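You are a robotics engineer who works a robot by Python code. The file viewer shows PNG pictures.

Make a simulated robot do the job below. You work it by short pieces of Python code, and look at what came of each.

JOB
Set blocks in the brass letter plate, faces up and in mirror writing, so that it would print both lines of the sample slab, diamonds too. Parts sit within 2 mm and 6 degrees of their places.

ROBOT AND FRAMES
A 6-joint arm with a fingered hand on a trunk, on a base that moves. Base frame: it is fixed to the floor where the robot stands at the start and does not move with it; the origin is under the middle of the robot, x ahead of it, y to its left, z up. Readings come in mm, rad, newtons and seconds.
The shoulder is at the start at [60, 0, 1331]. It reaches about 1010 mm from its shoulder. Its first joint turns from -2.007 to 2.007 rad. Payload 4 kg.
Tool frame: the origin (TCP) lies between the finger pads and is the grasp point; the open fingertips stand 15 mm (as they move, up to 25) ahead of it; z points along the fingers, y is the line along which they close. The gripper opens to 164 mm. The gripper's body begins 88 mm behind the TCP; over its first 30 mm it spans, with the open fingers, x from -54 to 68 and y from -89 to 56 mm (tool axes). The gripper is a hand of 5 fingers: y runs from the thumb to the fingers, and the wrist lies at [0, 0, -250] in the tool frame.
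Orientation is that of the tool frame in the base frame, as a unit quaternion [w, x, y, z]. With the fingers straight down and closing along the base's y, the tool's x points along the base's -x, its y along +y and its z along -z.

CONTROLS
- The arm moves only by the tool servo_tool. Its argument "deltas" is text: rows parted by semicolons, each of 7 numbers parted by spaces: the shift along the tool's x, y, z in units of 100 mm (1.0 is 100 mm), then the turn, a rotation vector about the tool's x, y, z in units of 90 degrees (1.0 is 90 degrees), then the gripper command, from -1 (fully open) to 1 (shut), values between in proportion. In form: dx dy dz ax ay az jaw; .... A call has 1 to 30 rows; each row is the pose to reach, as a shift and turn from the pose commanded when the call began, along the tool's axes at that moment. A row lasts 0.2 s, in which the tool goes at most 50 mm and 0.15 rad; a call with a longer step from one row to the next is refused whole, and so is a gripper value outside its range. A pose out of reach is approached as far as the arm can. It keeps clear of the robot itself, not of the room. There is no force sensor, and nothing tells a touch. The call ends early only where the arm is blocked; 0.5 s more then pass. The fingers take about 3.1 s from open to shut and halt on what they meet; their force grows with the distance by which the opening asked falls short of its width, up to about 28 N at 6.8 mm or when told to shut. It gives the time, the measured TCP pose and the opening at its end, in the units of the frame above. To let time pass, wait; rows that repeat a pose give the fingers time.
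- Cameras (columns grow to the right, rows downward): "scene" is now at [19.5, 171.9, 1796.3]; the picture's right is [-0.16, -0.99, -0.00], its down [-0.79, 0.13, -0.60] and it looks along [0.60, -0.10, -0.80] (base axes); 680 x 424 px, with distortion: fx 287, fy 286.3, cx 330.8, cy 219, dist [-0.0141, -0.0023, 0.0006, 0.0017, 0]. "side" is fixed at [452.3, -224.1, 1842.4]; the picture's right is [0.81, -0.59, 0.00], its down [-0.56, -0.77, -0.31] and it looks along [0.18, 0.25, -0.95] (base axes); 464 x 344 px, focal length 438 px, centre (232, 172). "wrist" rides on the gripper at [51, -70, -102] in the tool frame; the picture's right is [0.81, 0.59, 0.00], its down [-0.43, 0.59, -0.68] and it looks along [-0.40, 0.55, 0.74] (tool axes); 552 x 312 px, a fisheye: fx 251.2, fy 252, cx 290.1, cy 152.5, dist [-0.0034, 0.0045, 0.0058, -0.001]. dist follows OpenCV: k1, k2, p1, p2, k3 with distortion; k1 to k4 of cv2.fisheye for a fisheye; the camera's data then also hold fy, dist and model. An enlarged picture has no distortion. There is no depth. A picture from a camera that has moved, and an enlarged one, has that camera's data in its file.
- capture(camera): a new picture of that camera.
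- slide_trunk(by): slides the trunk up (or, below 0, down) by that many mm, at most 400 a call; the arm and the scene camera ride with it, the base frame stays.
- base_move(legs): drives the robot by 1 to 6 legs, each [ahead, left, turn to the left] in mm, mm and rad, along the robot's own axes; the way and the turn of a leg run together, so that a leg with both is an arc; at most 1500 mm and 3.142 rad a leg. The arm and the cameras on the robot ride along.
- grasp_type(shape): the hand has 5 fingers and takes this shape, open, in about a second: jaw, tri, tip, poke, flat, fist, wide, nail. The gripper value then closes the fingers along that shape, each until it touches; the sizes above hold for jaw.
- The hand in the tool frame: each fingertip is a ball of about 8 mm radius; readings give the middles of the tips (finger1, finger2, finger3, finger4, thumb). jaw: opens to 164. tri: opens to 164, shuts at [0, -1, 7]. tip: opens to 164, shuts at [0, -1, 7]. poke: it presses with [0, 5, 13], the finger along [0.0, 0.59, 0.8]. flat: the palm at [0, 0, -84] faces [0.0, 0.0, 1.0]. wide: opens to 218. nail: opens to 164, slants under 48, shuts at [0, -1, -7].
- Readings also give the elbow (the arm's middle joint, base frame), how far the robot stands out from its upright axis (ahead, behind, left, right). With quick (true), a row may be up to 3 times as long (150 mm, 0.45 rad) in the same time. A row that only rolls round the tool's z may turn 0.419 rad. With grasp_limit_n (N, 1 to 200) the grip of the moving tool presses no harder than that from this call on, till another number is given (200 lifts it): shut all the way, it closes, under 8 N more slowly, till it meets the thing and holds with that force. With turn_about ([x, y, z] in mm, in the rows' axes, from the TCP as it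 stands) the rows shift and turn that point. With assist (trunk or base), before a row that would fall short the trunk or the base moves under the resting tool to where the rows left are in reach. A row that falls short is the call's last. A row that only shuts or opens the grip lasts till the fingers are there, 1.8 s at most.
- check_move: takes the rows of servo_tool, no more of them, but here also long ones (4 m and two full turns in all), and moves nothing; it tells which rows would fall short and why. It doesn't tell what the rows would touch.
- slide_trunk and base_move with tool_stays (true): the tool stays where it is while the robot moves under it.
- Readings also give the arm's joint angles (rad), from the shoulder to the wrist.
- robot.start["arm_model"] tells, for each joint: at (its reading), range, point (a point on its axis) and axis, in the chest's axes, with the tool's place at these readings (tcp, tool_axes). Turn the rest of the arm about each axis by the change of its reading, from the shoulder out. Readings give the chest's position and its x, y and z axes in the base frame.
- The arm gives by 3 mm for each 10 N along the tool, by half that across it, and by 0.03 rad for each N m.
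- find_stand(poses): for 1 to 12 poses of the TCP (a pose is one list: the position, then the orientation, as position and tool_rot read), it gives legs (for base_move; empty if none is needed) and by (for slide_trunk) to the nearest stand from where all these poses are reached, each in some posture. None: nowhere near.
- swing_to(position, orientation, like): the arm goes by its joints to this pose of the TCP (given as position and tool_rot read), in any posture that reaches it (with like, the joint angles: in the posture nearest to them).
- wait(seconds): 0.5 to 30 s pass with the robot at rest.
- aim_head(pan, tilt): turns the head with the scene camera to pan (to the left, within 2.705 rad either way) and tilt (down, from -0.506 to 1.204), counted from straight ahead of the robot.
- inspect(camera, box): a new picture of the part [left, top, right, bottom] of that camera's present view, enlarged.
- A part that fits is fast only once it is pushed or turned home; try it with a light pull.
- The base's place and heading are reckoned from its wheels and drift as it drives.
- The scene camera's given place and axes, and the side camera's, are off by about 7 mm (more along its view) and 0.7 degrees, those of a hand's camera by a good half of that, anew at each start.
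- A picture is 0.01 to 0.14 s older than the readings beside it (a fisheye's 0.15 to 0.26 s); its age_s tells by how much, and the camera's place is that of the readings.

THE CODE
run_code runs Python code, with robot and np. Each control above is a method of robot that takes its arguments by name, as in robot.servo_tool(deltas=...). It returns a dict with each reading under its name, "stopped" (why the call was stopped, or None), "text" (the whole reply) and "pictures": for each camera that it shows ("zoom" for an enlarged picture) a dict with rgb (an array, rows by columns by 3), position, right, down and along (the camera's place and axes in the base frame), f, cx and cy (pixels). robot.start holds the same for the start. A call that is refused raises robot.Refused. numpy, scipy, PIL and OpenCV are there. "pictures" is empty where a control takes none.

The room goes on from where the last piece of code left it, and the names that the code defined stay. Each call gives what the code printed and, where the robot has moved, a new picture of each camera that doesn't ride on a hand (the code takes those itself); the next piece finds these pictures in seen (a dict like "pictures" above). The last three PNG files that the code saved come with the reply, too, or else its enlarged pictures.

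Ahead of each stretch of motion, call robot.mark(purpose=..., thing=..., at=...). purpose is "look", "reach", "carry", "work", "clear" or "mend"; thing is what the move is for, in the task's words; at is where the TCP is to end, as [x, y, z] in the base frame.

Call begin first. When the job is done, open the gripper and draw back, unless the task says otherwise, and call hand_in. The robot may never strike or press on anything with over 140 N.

Request:
begin()

```text
The code runs in /workdir/runs/start0.
clock: 0.0
position: [349.3, -343.7, 1116.3]
tool_rot: [-0.001, 0.0, 1.0, -0.001]
gripper_width: 164.1
shape: jaw
fingertips: [[85.7, -27.5, 7.3], [53.2, 72.3, 7.1], [-53.1, 73.9, 6.5], [-85.3, -28.6, 7.3], [0.2, -89.7, 6.8]]
joint angles: [0.869, 0.347, 0.0, 2.089, 0.0, 0.705, -2.44]
elbow: [162.7, -119.5, 1648.6]
trunk travel left (down, up): [-859.0, 131.0]
robot x, y, heading: [-0.7, -4.2, 0.004]
stands out: [447.0, 308.0, 308.0, 442.0]
chest position: [1.3, -0.8, 1329.8]
chest axes: [[1.0, 0.0, -0.0007], [0.0, 1.0, 0.0004], [0.0007, -0.0004, 1.0]]
head pan, tilt: [-0.162, 0.922]
at 0 s; pictures: scene, side
```

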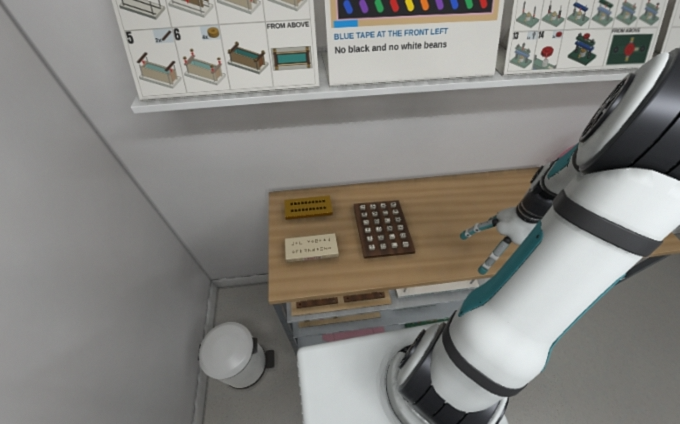

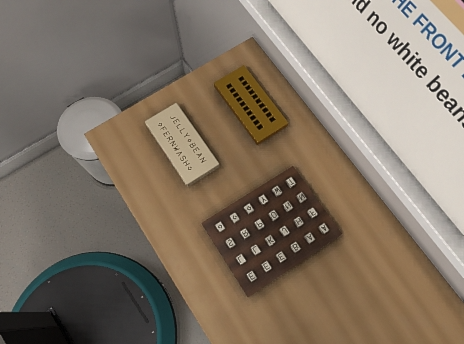

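```python
import numpy as np, json
from PIL import Image
print({k:v for k,v in robot.start.items() if k not in('pictures',)})
for k,p in robot.start['pictures'].items(): print(k,{a:b for a,b in p.items() if a!='rgb'})
Z={}
for n,b in dict(slab=[135,95,235,195],plate=[205,55,300,150],tray=[195,155,355,305]).items():
    r=robot.inspect(camera='side',box=b); p=r['pictures']['zoom']; Z[n]=p
    print(n,p['rgb'].shape,{a:b for a,b in p.items() if a!='rgb'})
    Image.fromarray(p['rgb']).save(n+'.png')
```

```text
{'stopped': None, 'text': 'clock: 0.0\nposition: [349.3, -343.7, 1116.3]\ntool_rot: [-0.001, 0.0, 1.0, -0.001]\ngripper_width: 164.1\nshape: jaw\nfingertips: [[85.7, -27.5, 7.3], [53.2, 72.3, 7.1], [-53.1, 73.9, 6.5], [-85.3, -28.6, 7.3], [0.2, -89.7, 6.8]]\njoint angles: [0.869, 0.347, 0.0, 2.089, 0.0, 0.705, -2.44]\nelbow: [162.7, -119.5, 1648.6]\ntrunk travel left (down, up): [-859.0, 131.0]\nrobot x, y, heading: [-0.7, -4.2, 0.004]\nstands out: [447.0, 308.0, 308.0, 442.0]\nchest position: [1.3, -0.8, 1329.8]\nchest axes: [[1.0, 0.0, -0.0007], [0.0, 1.0, 0.0004], [0.0007, -0.0004, 1.0]]\nhead pan, tilt: [-0.162, 0.922]', 'clock': 0.0, 'position': [349.3, -343.7, 1116.3], 'tool_rot': [-0.001, 0.0, 1.0, -0.001], 'gripper_width': 164.1, 'shape': 'jaw', 'fingertips': [[85.7, -27.5, 7.3], [53.2, 72.3, 7.1], [-53.1, 73.9, 6.5], [-85.3, -28.6, 7.3], [0.2, -89.7, 6.8]], 'joint angles': [0.869, 0.347, 0.0, 2.089, 0.0, 0.705, -2.44], 'elbow': [162.7, -119.5, 1648.6], 'trunk travel left (down, up)': [-859.0, 131.0], 'robot x, y, heading': [-0.7, -4.2, 0.004], 'stands out': [447.0, 308.0, 308.0, 442.0], 'chest position': [1.3, -0.8, 1329.8], 'chest axes': [[1.0, 0.0, -0.0007], [0.0, 1.0, 0.0004], [0.0007, -0.0004, 1.0]], 'head pan, tilt': [-0.162, 0.922], 'arm_model': {'at':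 [0.86987, 0.34715, 0.0, 2.08968, -0.00017, 0.70476, -2.44049], 'range': [[-1.95477, 1.95477], [-0.31416, 2.70526], [0.0, 0.0], [0.03491, 2.56563], [-2.86234, 2.86234], [-1.41372, 1.41372], [-3.00197, 3.00197]], 'point': [[59.1, 0.5, -99.6], [59.1, 0.5, 0.4], [82.2, -27.0, 99.9], [159.9, -119.1, 318.9], [233.1, -205.8, 245.7], [348.1, -342.0, 36.4], [348.2, -342.0, -33.6]], 'axis': [[0.0007, -0.0004, -1.0], [0.7642, 0.645, 0.0003], [0.0, 0.0, 0.0], [0.7642, 0.645, 0.0003], [0.4184, -0.4953, -0.7613], [0.7641, 0.6451, 0.0002], [0.0005, -0.0004, -1.0]], 'slides': [False, False, False, False, False, False, False], 'tcp': [348.3, -342.1, -213.6], 'tool_axes': [[-1.0, 0.0, -0.0005], [0.0, 1.0, -0.0004], [0.0005, -0.0004, -1.0]]}}
scene {'position': array([  19.5,  171.9, 1796.3]), 'right': array([-1.622e-01, -9.868e-01, -3.000e-04]), 'down': array([-0.7862,  0.1294, -0.6043]), 'along': array([ 0.5963, -0.0978, -0.7968]), 'f': 287.0, 'cx': 330.8, 'cy': 219.0, 'fy': 286.3, 'dist': array([-0.0141, -0.0023,  0.0006,  0.0017,  0.    ]), 'model': 'radial', 'age_s': 0.028}
wrist {'position': array([ 298.7, -412.1, 1217.8]), 'right': array([-0.8088,  0.5881,  0.0023]), 'down': array([0.4334, 0.5936, 0.6781]), 'along': array([ 0.3974,  0.5495, -0.735 ]), 'f': 251.2, 'cx': 290.1, 'cy': 152.5, 'fy': 252.0, 'dist': array([-0.0034,  0.0045,  0.0058, -0.001 ]), 'model': 'fisheye', 'age_s': 0.182}
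side {'position': array([ 452.3, -224.1, 1842.4]), 'right': array([ 0.8078, -0.5894,  0.    ]), 'down': array([-0.561 , -0.7689, -0.3067]), 'along': array([ 0.1808,  0.2478, -0.9518]), 'f': 437.6, 'cx': 232.0, 'cy': 172.0, 'age_s': 0.124}
slab (344, 464, 3) {'position': array([ 452.3, -224.1, 1842.4]), 'right': array([ 0.8078, -0.5894,  0.    ]), 'down': array([-0.561 , -0.7689, -0.3067]), 'along': array([ 0.1808,  0.2478, -0.9518]), 'f': 1505.5, 'cx': 393.7, 'cy': 264.9, 'age_s': 0.124}
plate (344, 464, 3) {'position': array([ 452.3, -224.1, 1842.4]), 'right': array([ 0.8078, -0.5894,  0.    ]), 'down': array([-0.561 , -0.7689, -0.3067]), 'along': array([ 0.1808,  0.2478, -0.9518]), 'f': 1584.7, 'cx': 157.8, 'cy': 423.7, 'age_s': 0.124}
tray (344, 464, 3) {'position': array([ 452.3, -224.1, 1842.4]), 'right': array([ 0.8078, -0.5894,  0.    ]), 'down': array([-0.561 , -0.7689, -0.3067]), 'along': array([ 0.1808,  0.2478, -0.9518]), 'f': 1003.7, 'cx': 133.4, 'cy': 39.0, 'age_s': 0.124}
at 0 s; pictures: slab.png, plate.png, tray.png
```

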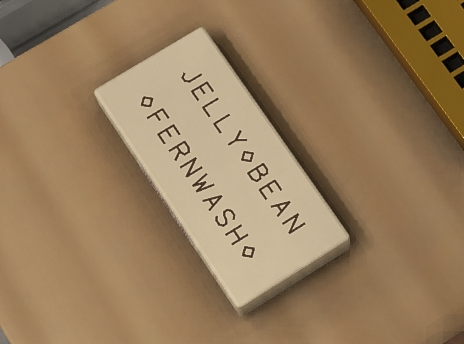

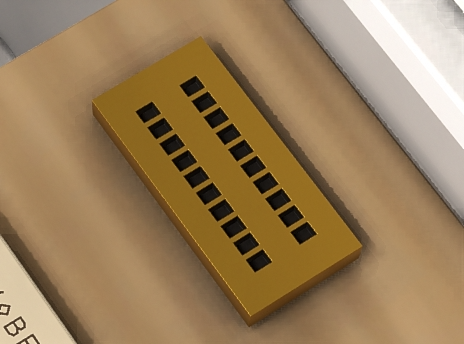

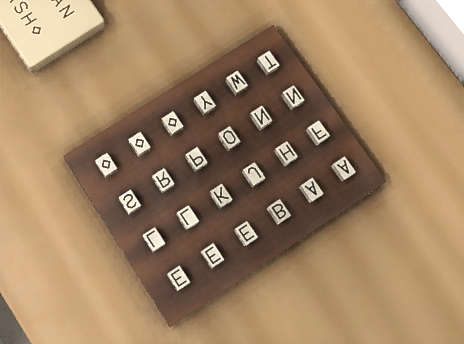

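```python
for n,b in dict(s_plate=[275,185,345,229],s_tray=[335,195,435,262],s_slab=[275,222,345,266]).items():
    r=robot.inspect(camera='scene',box=b); p=r['pictures']['zoom']; Z[n]=p
    print(n,p['rgb'].shape,{a:b for a,b in p.items() if a!='rgb'})
    Image.fromarray(p['rgb']).save(n+'.png')
```

```text
s_plate (423, 680, 3) {'position': array([  19.5,  171.9, 1796.3]), 'right': array([-1.622e-01, -9.868e-01, -3.000e-04]), 'down': array([-0.7862,  0.1294, -0.6043]), 'along': array([ 0.5963, -0.0978, -0.7968]), 'f': 2750.2, 'cx': 539.4, 'cy': 327.3, 'age_s': 0.028}
s_tray (423, 680, 3) {'position': array([  19.5,  171.9, 1796.3]), 'right': array([-1.622e-01, -9.868e-01, -3.000e-04]), 'down': array([-0.7862,  0.1294, -0.6043]), 'along': array([ 0.5963, -0.0978, -0.7968]), 'f': 1808.3, 'cx': -1.6, 'cy': 151.5, 'age_s': 0.028}
s_slab (423, 680, 3) {'position': array([  19.5,  171.9, 1796.3]), 'right': array([-1.622e-01, -9.868e-01, -3.000e-04]), 'down': array([-0.7862,  0.1294, -0.6043]), 'along': array([ 0.5963, -0.0978, -0.7968]), 'f': 2750.2, 'cx': 539.4, 'cy': -28.7, 'age_s': 0.028}
at 0 s; pictures: s_plate.png, s_tray.png, s_slab.png
```

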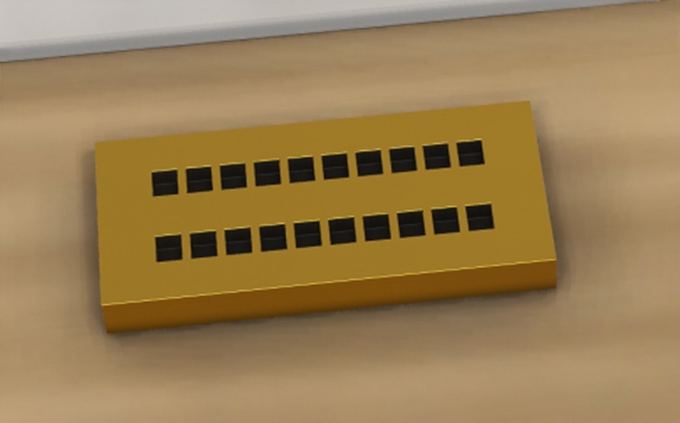

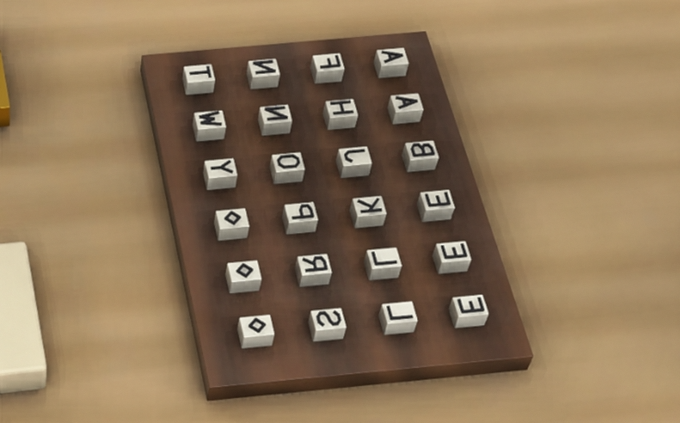

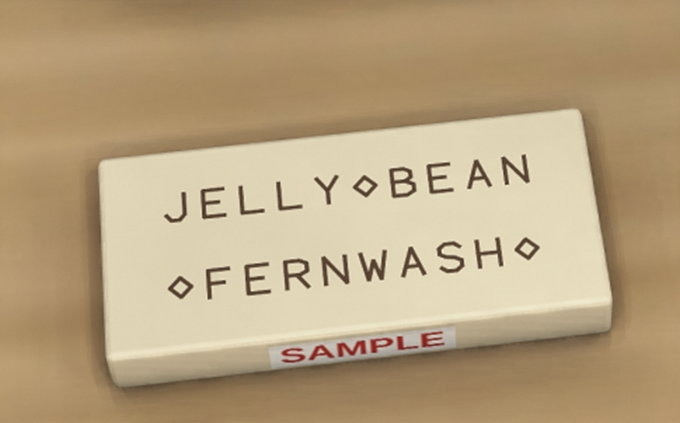

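```python
import cv2
def ray(p,u,v):
    if p.get('model')=='fisheye':
        K=np.array([[p['f'],0,p['cx']],[0,p['fy'],p['cy']],[0,0,1]])
        x,y=cv2.fisheye.undistortPoints(np.array([[[u,v]]],float),K,np.array(p['dist'],float))[0,0]
    elif p.get('model')=='radial':
        K=np.array([[p['f'],0,p['cx']],[0,p['fy'],p['cy']],[0,0,1]])
        x,y=cv2.undistortPoints(np.array([[[u,v]]],float),K,np.array(p['dist'],float))[0,0]
    else:
        x,y=(u-p['cx'])/p['f'],(v-p['cy'])/p.get('fy',p['f'])
    d=np.array(p['along'])+x*np.array(p['right'])+y*np.array(p['down'])
    return np.array(p['position'],float),d/np.linalg.norm(d)
def onz(p,u,v,z):
    o,d=ray(p,u,v); return o+d*(z-o[2])/d[2]
def tri(obs):
    A=np.zeros((3,3));b=np.zeros(3);R=[]
    for p,u,v in obs:
        o,d=ray(p,u,v);M=np.eye(3)-np.outer(d,d);A+=M;b+=M@o;R.append((o,M))
    X=np.linalg.solve(A,b)
    return X,[round(float(np.linalg.norm(M@(X-o))),2) for o,M in R]
def proj(p,X):
    X=np.asarray(X,float); D=X-np.array(p['position'])
    x=D@np.array(p['right']);y=D@np.array(p['down']);z=D@np.array(p['along'])
    if p.get('model')=='fisheye':
        r=np.hypot(x,y);th=np.arctan2(r,z);k=p['dist']
        td=th*(1+k[0]*th**2+k[1]*th**4+k[2]*th**6+k[3]*th**8)
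        return np.stack([p['cx']+p['f']*td*x/r,p['cy']+p['fy']*td*y/r],-1)
    return np.stack([p['cx']+p['f']*x/z,p['cy']+p.get('fy',p['f'])*y/z],-1)
np.set_printoptions(precision=2,suppress=True,linewidth=160)
for a,b in [((95,142),(201,36)),((530,101),(361,250)),((556,260),(249,316)),((101,305),(92,102))]:
    print('plate',*tri([(Z['s_plate'],*a),(Z['plate'],*b)]))
for a,b in [((141,56),(273,25)),((426,32),(385,177)),((533,356),(168,321)),((207,388),(64,156))]:
    print('tray',*tri([(Z['s_tray'],*a),(Z['tray'],*b)]))
for a,b in [((198,73),(267,61)),((391,57),(344,167)),((469,305),(178,277)),((256,324),(106,163))]:
    print('blk',*tri([(Z['s_tray'],*a),(Z['tray'],*b)]))
for n,b in dict(t1=[350,198,395,226],t2=[365,198,410,226],t3=[362,228,412,259]).items():
    r=robot.inspect(camera='scene',box=b); p=r['pictures']['zoom']; Z[n]=p
    Image.fromarray(p['rgb']).save(n+'.png')
```

```text
plate [822.45 232.88 894.07] [3.14, 3.14]
plate [810.95  42.98 898.21] [4.05, 4.05]
plate [723.04  47.63 898.45] [2.3, 2.3]
plate [733.37 236.18 892.95] [3.37, 3.37]
tray [755.75 -45.22 892.64] [2.45, 2.45]
tray [ 742.12 -229.91  900.08] [0.61, 0.61]
tray [ 497.24 -215.24  899.37] [2.1, 2.1]
tray [510.71 -30.88 888.27] [1.32, 1.32]
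blk [722.57 -73.93 909.38] [2.24, 2.24]
blk [ 715.73 -198.4   909.87] [1.57, 1.57]
blk [ 528.88 -187.91  909.11] [0.54, 0.54]
blk [537.36 -63.87 907.06] [0.79, 0.79]
at 0 s; pictures: t1.png, t2.png, t3.png
```

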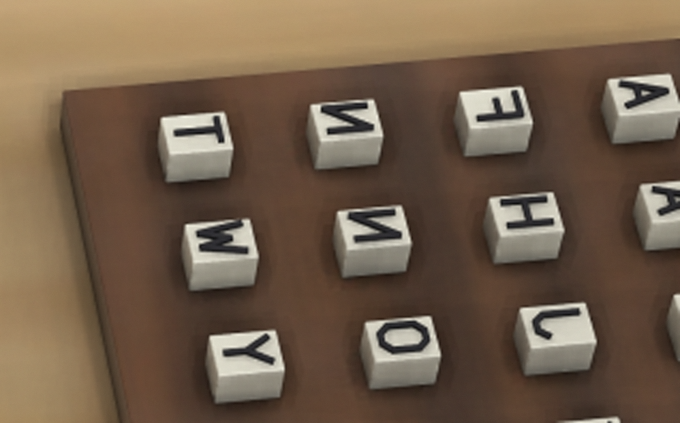

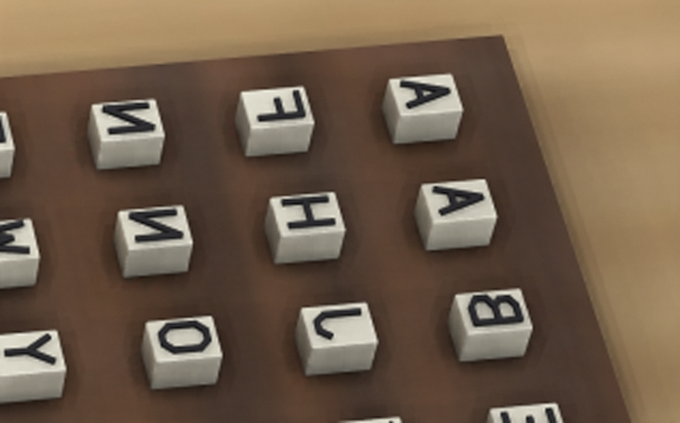

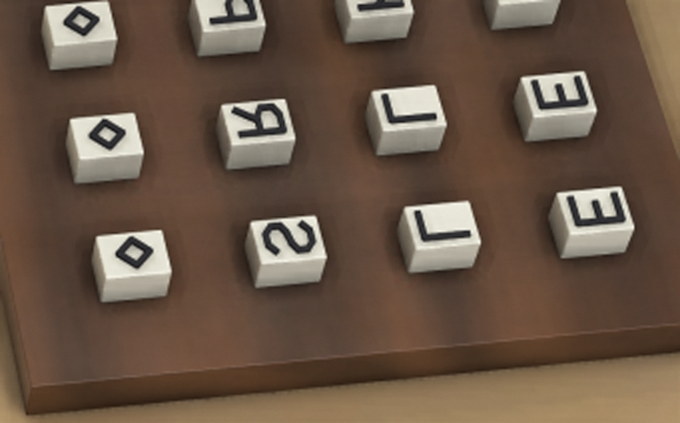

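```python
S0=robot.start['pictures']
print('table FL',*tri([(S0['scene'],269,298),(S0['side'],84,133)]))
print('table BL',*tri([(S0['scene'],268,192),(S0['side'],251,37)]))
for uv in [(269,298),(400,287),(470,279),(268,192),(530,168)]:
    print(uv,onz(S0['scene'],*uv,880))
Image.fromarray(S0['wrist']['rgb']).resize((1104,624),Image.LANCZOS).save('w0.png')
for n,c,b in [('a','scene',[100,0,400,187]),('b','side',[200,0,464,196])]:
    r=robot.inspect(camera=c,box=b); p=r['pictures']['zoom']; Z[n]=p
    Image.fromarray(p['rgb']).save(n+'.png')
print(robot.find_stand(poses=[[790,210,915,0,0,1,0],[790,70,915,0,0,1,0],[530,-190,915,0,0,1,0]])['text'])
```

```text
table FL [409.76 313.15 883.34] [2.49, 2.49]
table BL [896.68 301.06 871.81] [5.2, 5.2]
(269, 298) [413.08 315.58 880.  ]
(400, 287) [ 380.41 -125.2   880.  ]
(470, 279) [ 369.18 -373.51  880.  ]
(268, 192) [894.34 303.66 880.  ]
(530, 168) [ 850.33 -904.75  880.  ]
legs: [[75.0, 75.0, 0.0]]
by: -100.0
at 0 s; pictures: scene, side, w0.png, a.png, b.png
```

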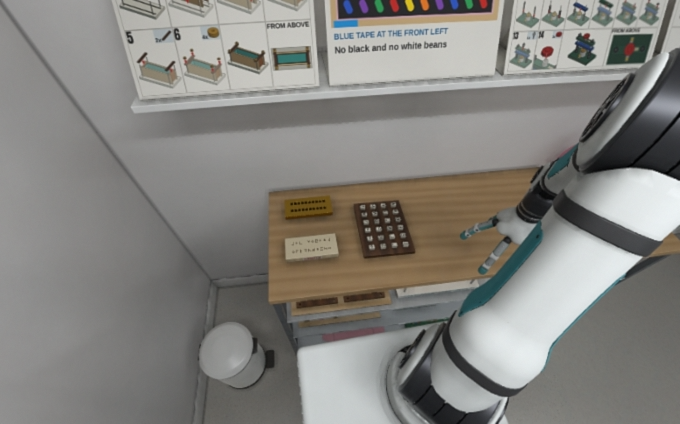

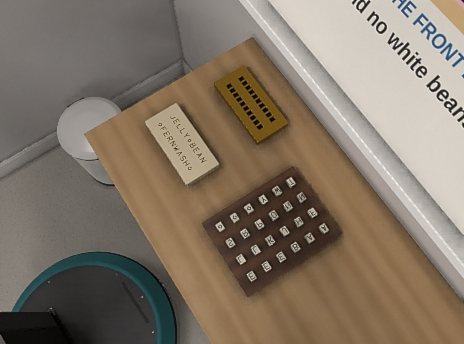

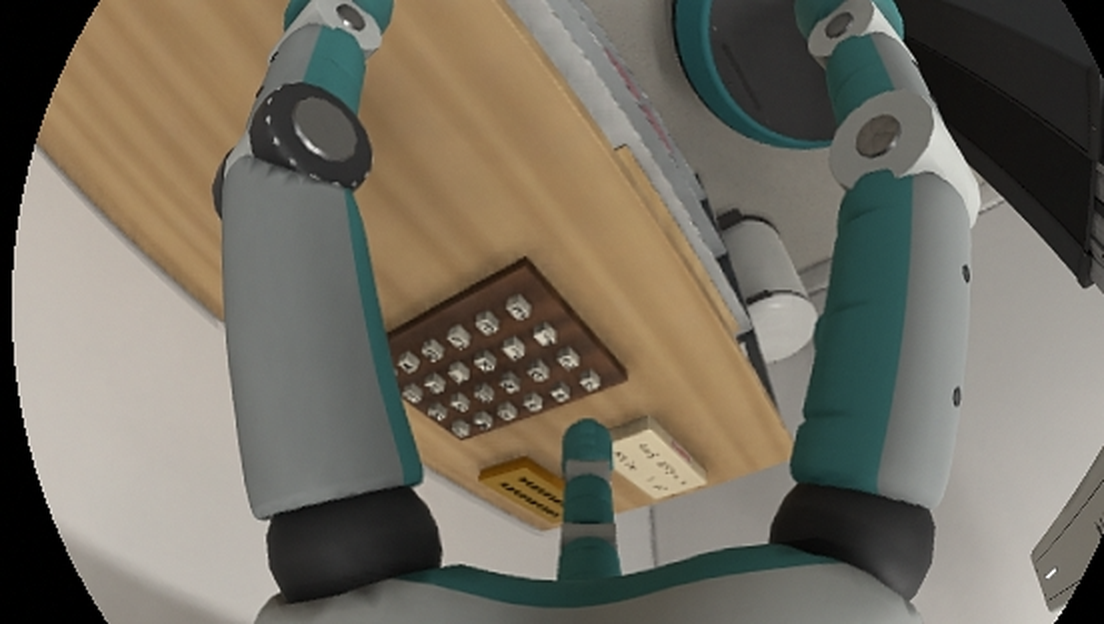

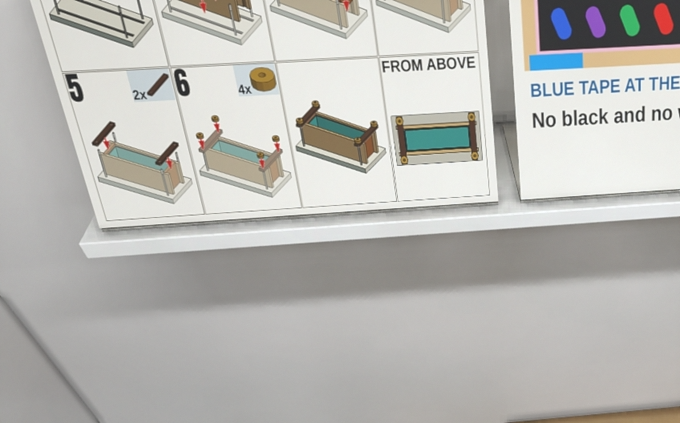

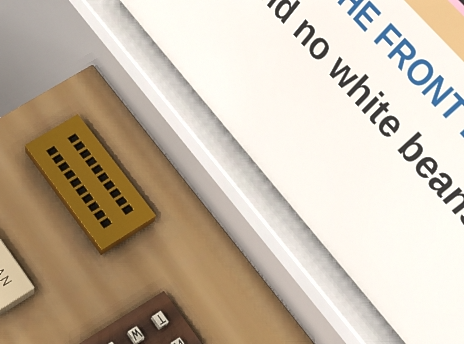

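```python
def plane(p,a,b):
    o,d1=ray(p,*a);o,d2=ray(p,*b);n=np.cross(d1,d2);n/=np.linalg.norm(n);return n,n@o
n1,c1=plane(Z['a'],(80,243),(680,202)); n2,c2=plane(Z['b'],(79,0),(362,344))
for y in (300,100,-200):
    print('ledge',np.linalg.solve(np.array([n1,n2,[0,1,0]]),[c1,c2,y]))
def ortho(p,c,z,w,h,s=6,ang=0):
    # picture up = +x (turned by ang), right = -y
    u,v=np.meshgrid(np.arange(int(w*s)),np.arange(int(h*s)))
    a=-(v-h*s/2)/s; b=-(u-w*s/2)/s
    X=np.stack([c[0]+a*np.cos(ang)-b*np.sin(ang),c[1]+a*np.sin(ang)+b*np.cos(ang),np.full(a.shape,float(z))],-1)
    uv=proj(p,X).astype(np.float32)
    return cv2.remap(p['rgb'],uv[...,0]-0.0,uv[...,1]-0.0,cv2.INTER_CUBIC)
for n,b in dict(p1=[215,62,292,119],p2=[220,92,297,149]).items():
    Z[n]=robot.inspect(camera='side',box=b)['pictures']['zoom']
o1=ortho(Z['s_plate'],(772,140),896,210,110,5,-0.055);o2=ortho(Z['plate'],(772,140),896,210,110,5,-0.055)
Image.fromarray(np.vstack([o1,o2])).save('o1.png')
Image.fromarray(np.hstack([cv2.resize(Z['p1']['rgb'],None,fx=1.6,fy=1.6,interpolation=cv2.INTER_CUBIC),cv2.resize(Z['p2']['rgb'],None,fx=1.6,fy=1.6,interpolation=cv2.INTER_CUBIC)])).save('p12.png')
o1=ortho(Z['s_tray'],(626,-131),909,190,250,4,-0.055);o2=ortho(Z['tray'],(626,-131),909,190,250,4,-0.055)
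Image.fromarray(np.hstack([o1,o2])).save('o2.png')
```

```text
ledge [ 667.14  300.   1440.96]
ledge [ 659.66  100.   1441.3 ]
ledge [ 648.42 -200.   1441.8 ]
at 0 s; pictures: o1.png, p12.png, o2.png
```

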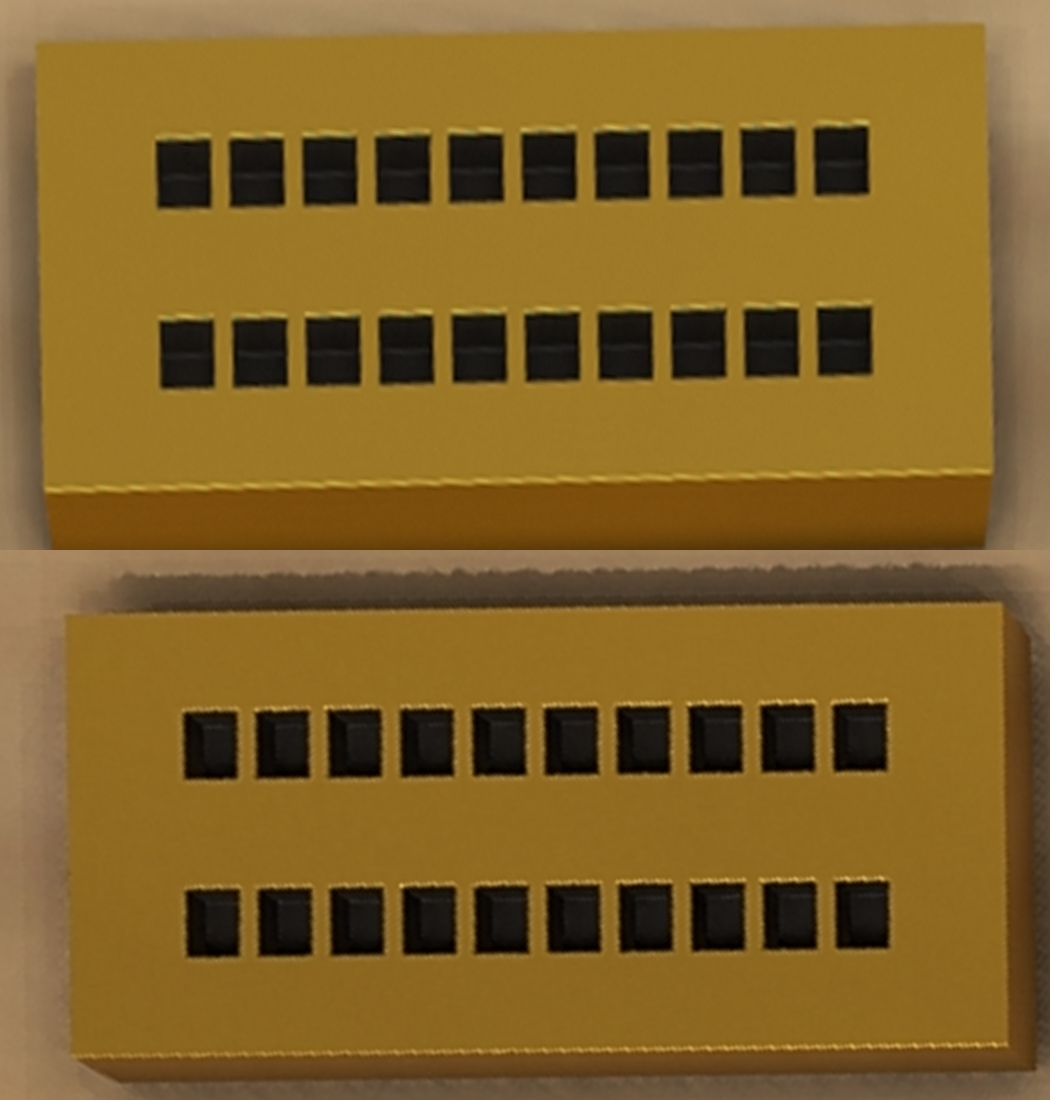

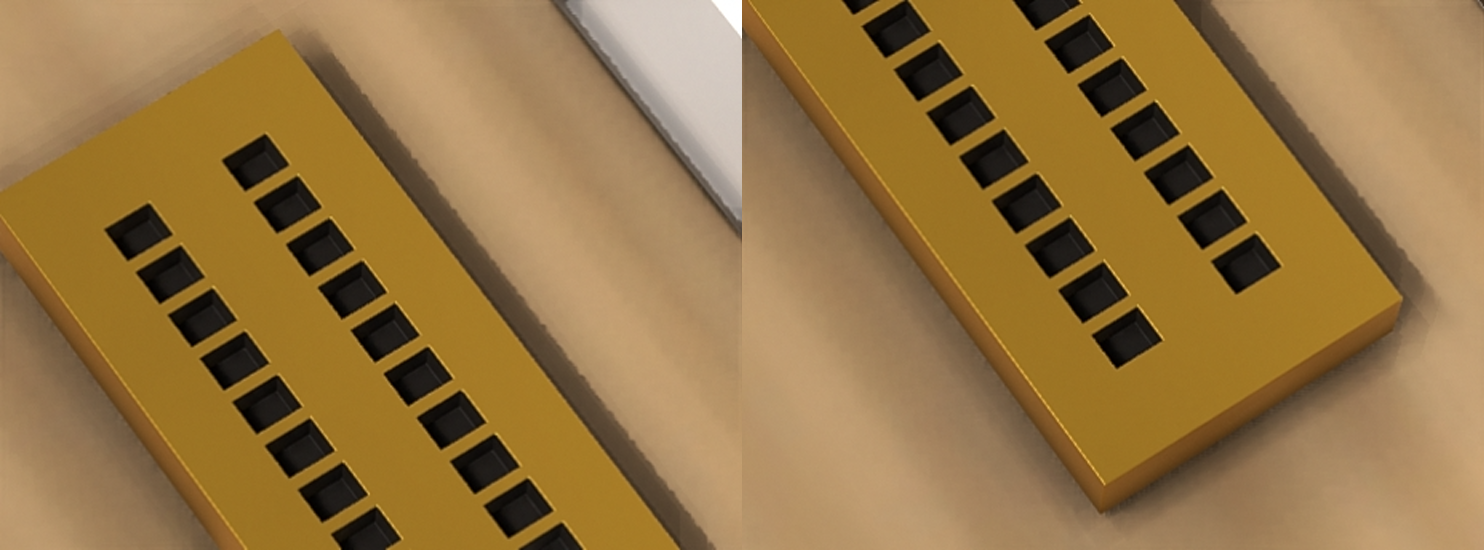

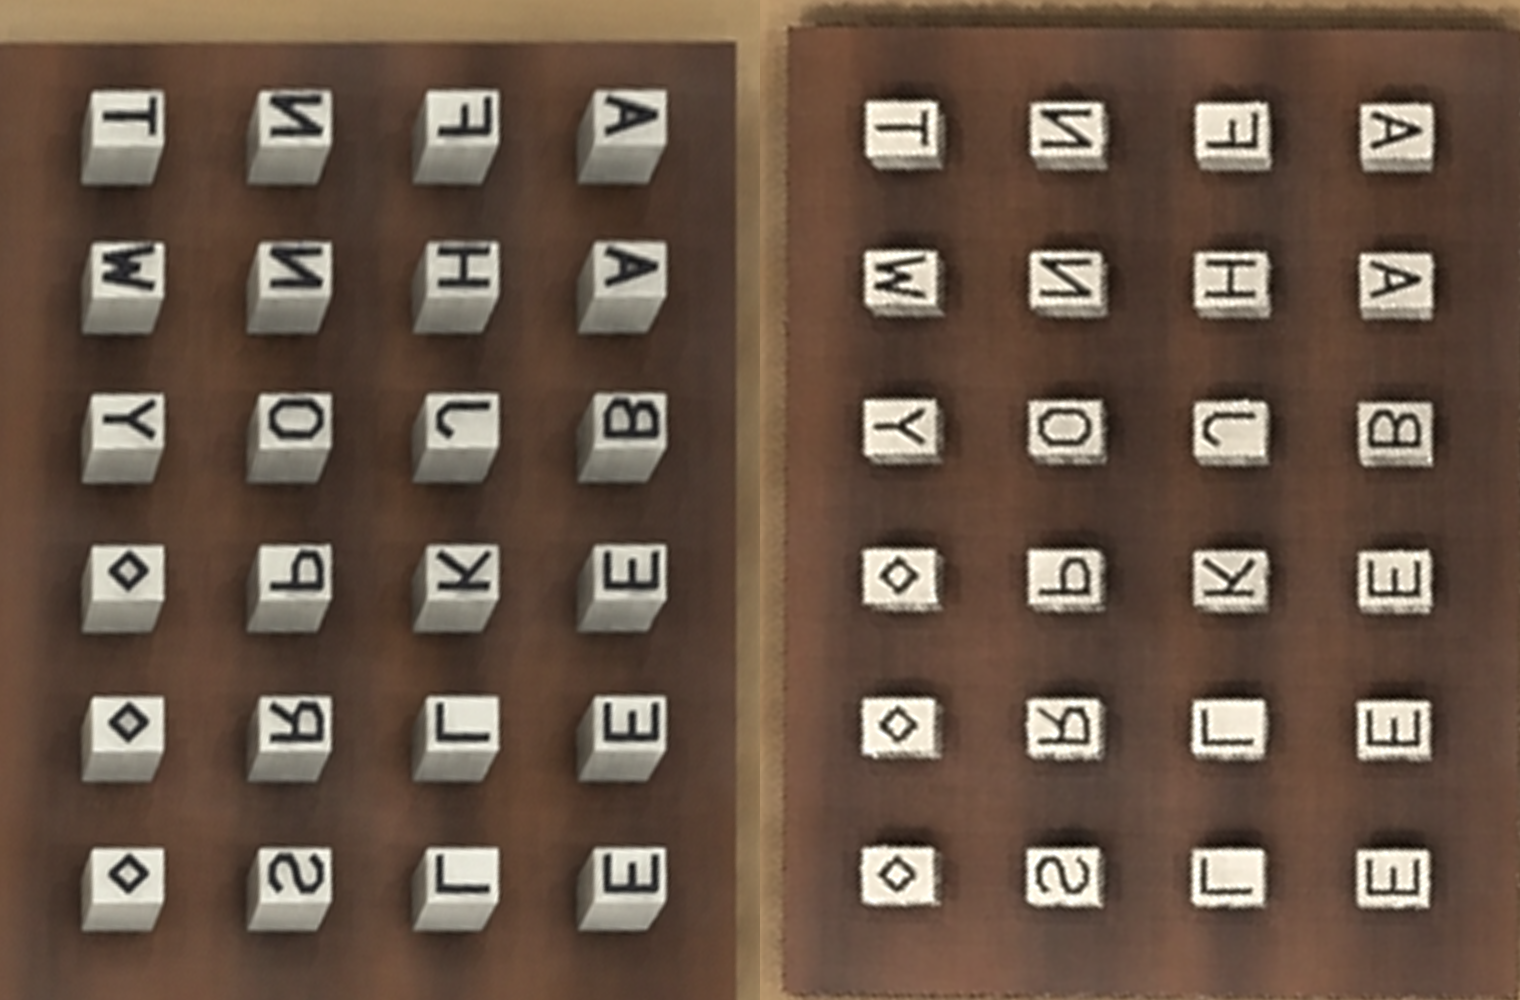

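```python
robot.mark(purpose='reach',thing='letter blocks in the tray',at=[394,-254,1116])
r=robot.base_move(legs=[[45,90,0]]); print(r['text'])
r=robot.grasp_type(shape='tip'); print(r['text'])
w=robot.capture(camera='wrist'); p=w['pictures']['wrist']; print(w['text'])
Image.fromarray(p['rgb']).resize((1104,624),Image.LANCZOS).save('w0.png')
```

```text
clock: 1.6
position: [394.8, -252.7, 1117.2]
tool_rot: [-0.001, 0.0, 1.0, -0.001]
gripper_width: 164.1
shape: jaw
fingertips: [[85.7, -27.5, 7.3], [53.2, 72.3, 7.1], [-53.1, 73.9, 6.5], [-85.3, -28.6, 7.3], [0.2, -89.7, 6.8]]
joint angles: [0.869, 0.347, 0.0, 2.089, -0.002, 0.707, -2.44]
elbow: [205.7, -28.8, 1648.1]
trunk travel left (down, up): [-859.0, 131.0]
robot x, y, heading: [41.0, 90.0, -0.004]
stands out: [447.0, 346.0, 308.0, 441.0]
chest position: [47.2, 90.3, 1330.4]
chest axes: [[1.0, -0.0001, -0.001], [0.0001, 1.0, -0.0001], [0.001, 0.0001, 1.0]]
head pan, tilt: [-0.162, 0.922]
clock: 2.5
position: [394.6, -252.5, 1115.6]
tool_rot: [-0.001, 0.0, 1.0, -0.001]
gripper_width: 164.1
shape: tip
fingertips: [[112.0, -36.2, -10.4], [53.2, 72.3, 7.1], [-53.1, 73.9, 6.5], [-111.8, -36.2, -10.5], [0.2, -89.7, 6.8]]
joint angles: [0.871, 0.347, 0.0, 2.089, 0.0, 0.707, -2.44]
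elbow: [205.7, -28.8, 1648.1]
trunk travel left (down, up): [-859.0, 131.0]
robot x, y, heading: [41.0, 90.0, -0.004]
stands out: [475.0, 346.0, 308.0, 442.0]
chest position: [46.3, 88.9, 1330.9]
chest axes: [[1.0, -0.0001, -0.0007], [0.0001, 1.0, 0.0004], [0.0007, -0.0004, 1.0]]
head pan, tilt: [-0.162, 0.922]
taken
at 2 s; pictures: scene, side, w0.png
```

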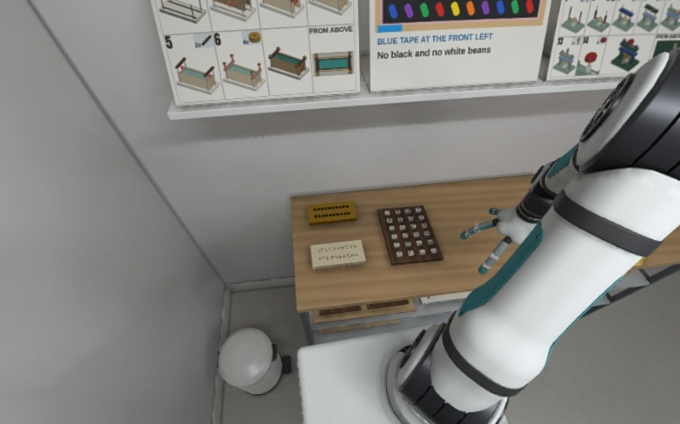

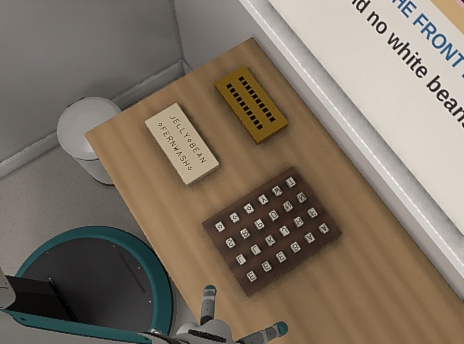

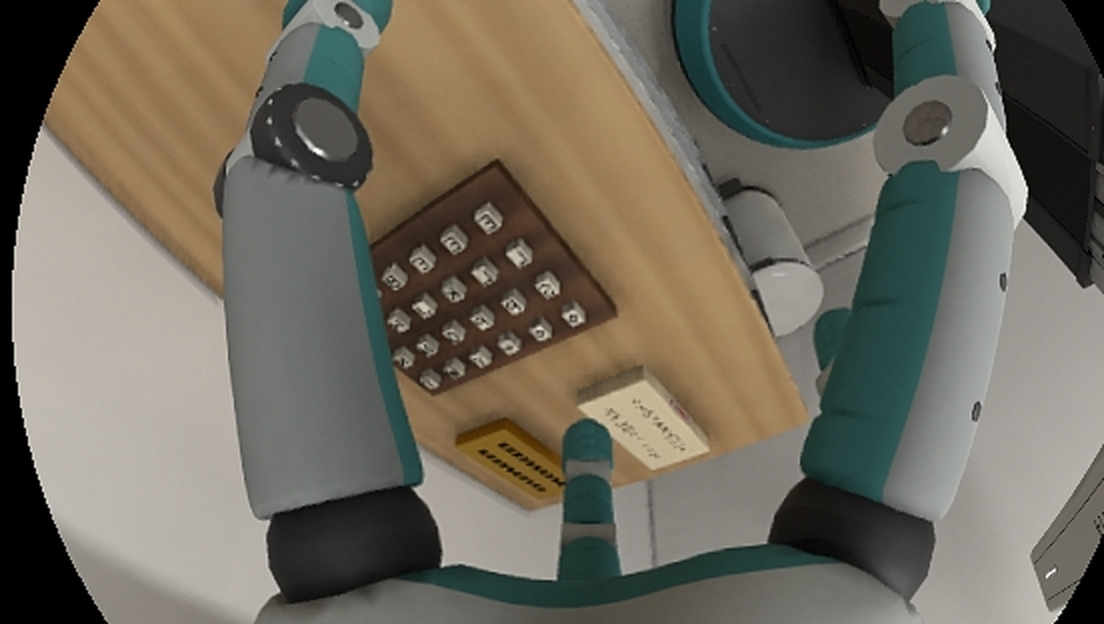

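```python
from scipy.spatial.transform import Rotation as Rot
import pickle
R0=np.diag([-1.,1,-1])
def Ry(yaw): return Rot.from_euler('z',yaw).as_matrix()@R0
def q2R(q): return Rot.from_quat([q[1],q[2],q[3],q[0]]).as_matrix()
def jaw(w): return float(np.clip(1-2*w/164.,-1,1))
C=dict(p=np.array(w['position'],float) if 'position' in w else np.array(r['position'],float),R=Ry(0),w=164.)
LAST=r; LOG=[]
def rows_of(poses):
    out=[]
    for p,R,wd in poses:
        d=C['R'].T@(np.asarray(p)-C['p'])/100; a=Rot.from_matrix(C['R'].T@R).as_rotvec()/(np.pi/2)
        out.append(' '.join('%.5f'%x for x in [*d,*a,jaw(wd)]))
    return '; '.join(out)
def send(poses,**kw):
    global LAST
    r=robot.servo_tool(deltas=rows_of(poses),**kw)
    C['p'],C['R'],C['w']=np.array(poses[-1][0],float),poses[-1][1],poses[-1][2]
    LAST=r; LOG.append((C['p'].copy(),C['R'].copy(),C['w'],{k:v for k,v in r.items() if k!='pictures'}))
    if r['stopped']: print('STOPPED',r['stopped'],r['text'])
    return r
def line(p,R=None,wd=None,step=40,astep=0.14,start=None,n=None):
    p0,Ra,w0=start or (C['p'],C['R'],C['w'])
    R=Ra if R is None else R; wd=w0 if wd is None else wd
    p=np.asarray(p,float); rv=Rot.from_matrix(Ra.T@R).as_rotvec()
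    n=n or max(1,int(np.ceil(max(np.linalg.norm(p-p0)/step,np.linalg.norm(rv)/astep))))
    return [(p0+(p-p0)*t,Ra@Rot.from_rotvec(rv*t).as_matrix(),w0+(wd-w0)*t) for t in np.arange(1,n+1)/n]
def st(r=None):
    r=r or LAST
    print('t',r['clock'],'pos',r['position'],'cmd',C['p'],'rot err mrad',Rot.from_matrix(q2R(r['tool_rot'])@C['R'].T).as_rotvec()*1000,'w',r['gripper_width'],'\n tips',r['fingertips'],'\n j',r['joint angles'])
PICS={}
def wz(name,box=None):
    if box is None: p=robot.capture(camera='wrist')['pictures']['wrist']
    else: p=robot.inspect(camera='wrist',box=[int(x) for x in box])['pictures']['zoom']
    p=dict(p); p['cmd']=(C['p'].copy(),C['R'].copy()); p['meas']=(np.array(LAST['position']),q2R(LAST['tool_rot'])); p['tips']=np.array(LAST['fingertips'])
    PICS[name]=p; return p
def save(name,*ps,s=2):
    ims=[cv2.resize(p['rgb'] if isinstance(p,dict) else p,None,fx=s,fy=s,interpolation=cv2.INTER_CUBIC) for p in ps]
    Image.fromarray(np.vstack(ims)).save(name+'.png')
wz('A'); a=wz('A_tray',[180,75,320,200]); b=wz('A_plate',[220,200,300,260])
print({k:v for k,v in a.items() if k!='rgb'})
for n,bx in dict(s2_plate=[298,192,368,236],s2_tray=[355,202,462,269]).items():
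    Z[n]=robot.inspect(camera='scene',box=bx)['pictures']['zoom']
save('wa',a,b,s=1.5)
robot.mark(purpose='reach',thing='diamond block in the tray',at=[537,-64,960])
r=send(line([480,-150,1050],Ry(-np.pi/2),90)); st()
save('wb',wz('B'))
```

```text
{'position': array([ 344.3, -322.8, 1218. ]), 'right': array([-0.81,  0.59,  0.  ]), 'down': array([0.43, 0.59, 0.68]), 'along': array([ 0.4 ,  0.55, -0.74]), 'f': 906.2, 'cx': 439.9, 'cy': 337.9, 'age_s': 0.186, 'cmd': (array([ 394.6, -252.5, 1115.6]), array([[-1.,  0.,  0.],
       [ 0.,  1.,  0.],
       [ 0.,  0., -1.]])), 'meas': (array([ 394.6, -252.5, 1115.6]), array([[-1., -0., -0.],
       [ 0.,  1., -0.],
       [ 0., -0., -1.]])), 'tips': array([[ 112. ,  -36.2,  -10.4],
       [  53.2,   72.3,    7.1],
       [ -53.1,   73.9,    6.5],
       [-111.8,  -36.2,  -10.5],
       [   0.2,  -89.7,    6.8]])}
t 6.1 pos [478.9, -149.2, 1051.0] cmd [ 480. -150. 1050.] rot err mrad [-1.41  1.41  2.83] w 90.1 
 tips [[109.8, -35.7, -6.6], [31.5, 43.2, 5.3], [-31.0, 42.6, 7.7], [-108.8, -35.3, -6.8], [-0.2, -53.3, 7.3]] 
 j [0.571, 0.483, 0.0, 2.105, -0.003, 0.555, -0.569]
at 6 s; pictures: scene, side, wa.png, wb.png
```

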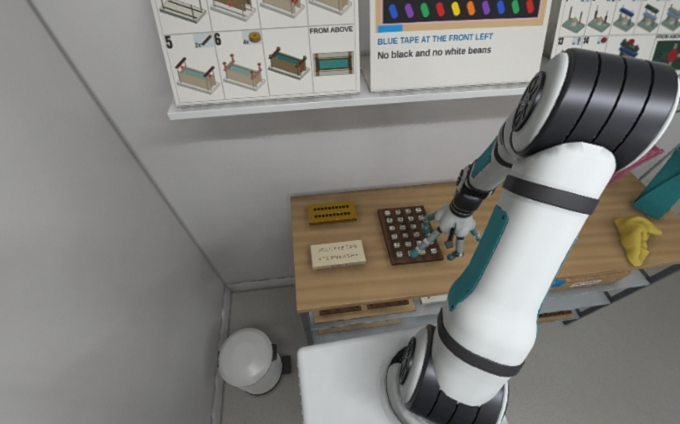

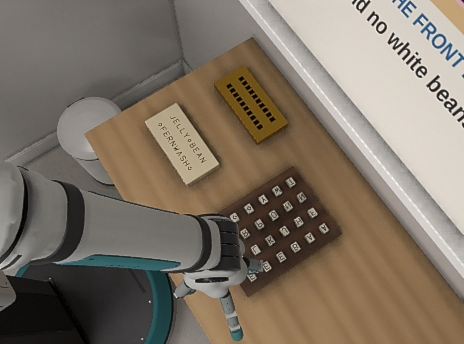

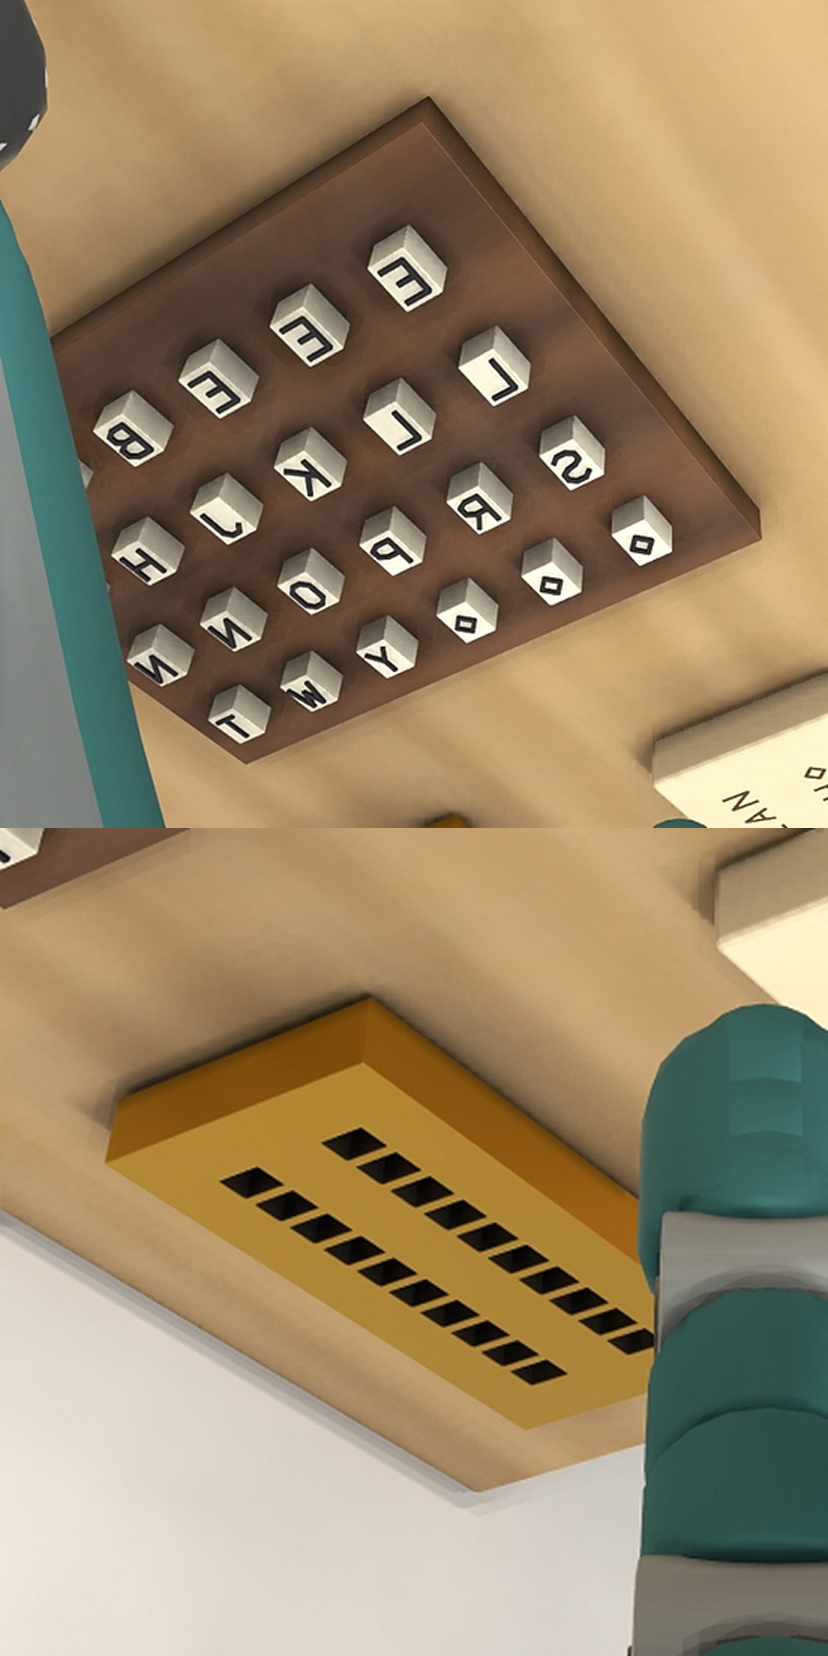

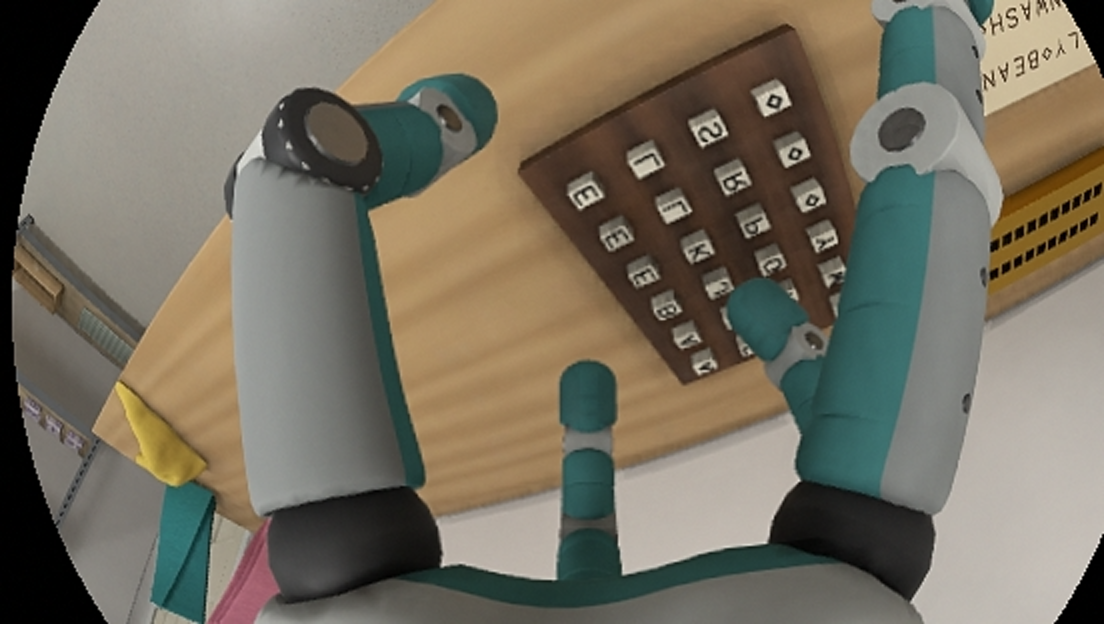

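```python
a=wz('B_tray',[255,8,440,195]); b=wz('B_plate',[485,70,552,150])
robot.mark(purpose='reach',thing='J block in the tray',at=[645,-153,975])
r=send(line([645,-153,975],Ry(np.radians(-165)),30)); st()
save('wa',a,s=1.5)
save('wb',wz('C'))
print(b['rgb'].shape,b['f'],b['cx'],b['cy'],b['along'])
```

```text
t 8.8 pos [644.0, -152.7, 976.7] cmd [ 645. -153.  975.] rot err mrad [ 1.72  2.24 -3.17] w 33.5 
 tips [[108.8, -35.8, -8.1], [14.8, 18.1, 6.0], [-13.7, 17.2, 6.5], [-109.2, -34.1, -7.3], [0.2, -21.9, 4.6]] 
 j [0.426, 0.915, 0.0, 1.538, 0.002, 0.688, 0.883]
(552, 552, 3) 677.4 -663.9 471.1 [ 0.55 -0.4  -0.74]
at 9 s; pictures: scene, side, wa.png, wb.png
```

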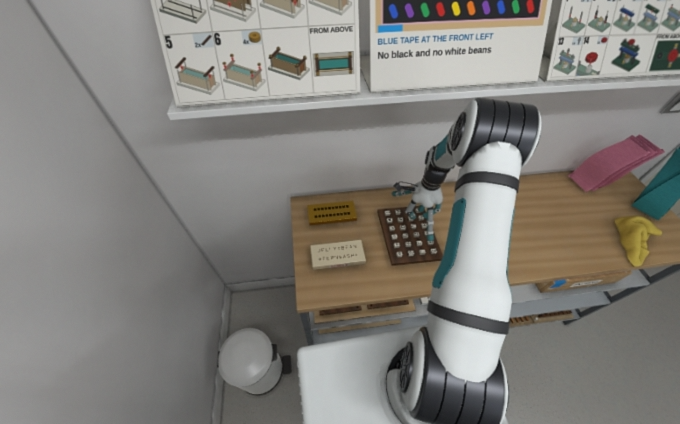

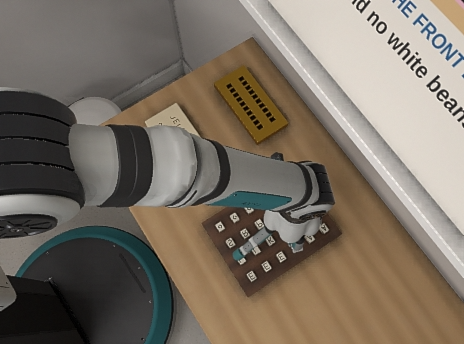

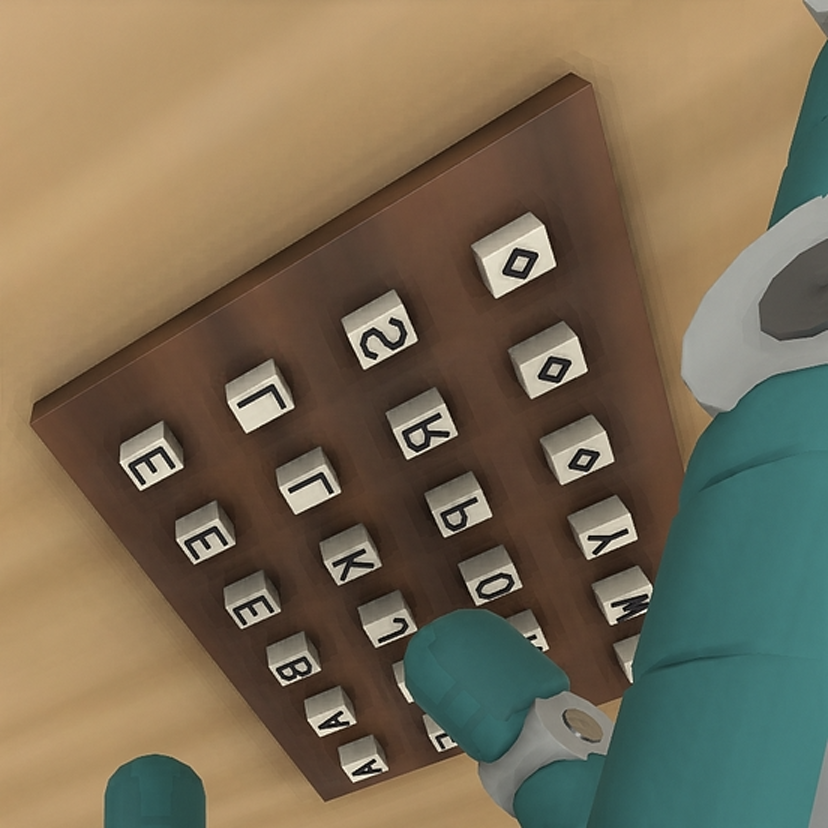

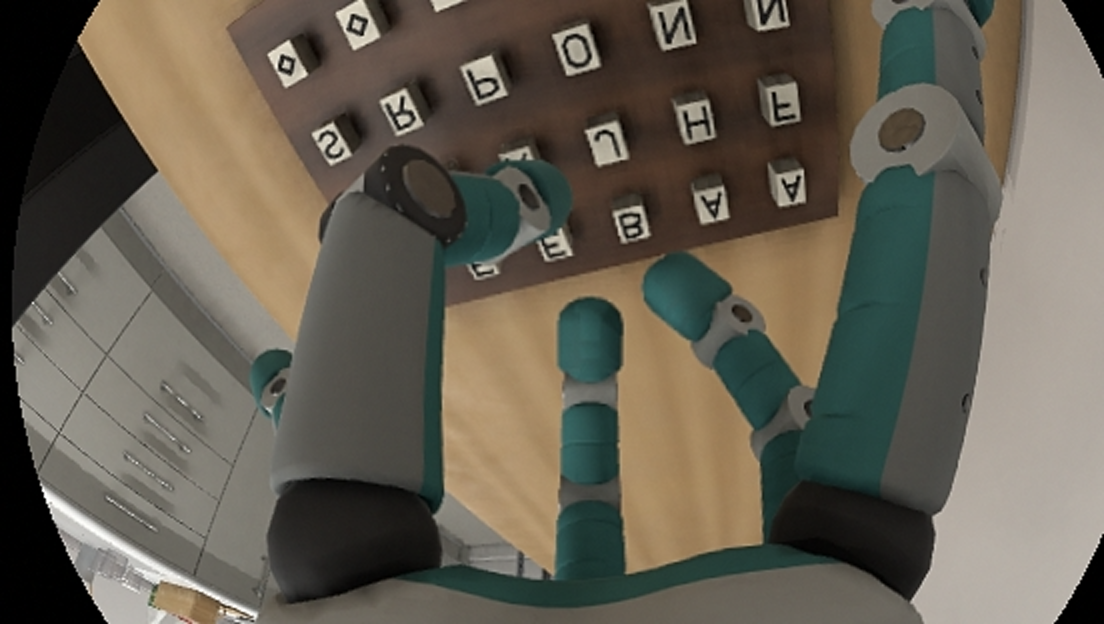

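```python
a=wz('C_1',[260,0,420,160]); b=wz('C_2',[110,0,270,160]); c=wz('C_f',[230,60,400,230])
Image.fromarray(np.hstack([b['rgb'],a['rgb']])).resize((1656,828),Image.LANCZOS).save('wa.png')
save('wb',c,s=1.6)
z=robot.inspect(camera='scene',box=[385,165,485,250])['pictures']['zoom']; save('sc',z,s=1.5)
print(robot.capture(camera='wrist').keys())
```

```text
dict_keys(['stopped', 'text', 'taken', 'pictures'])
at 9 s; pictures: wa.png, wb.png, sc.png
```

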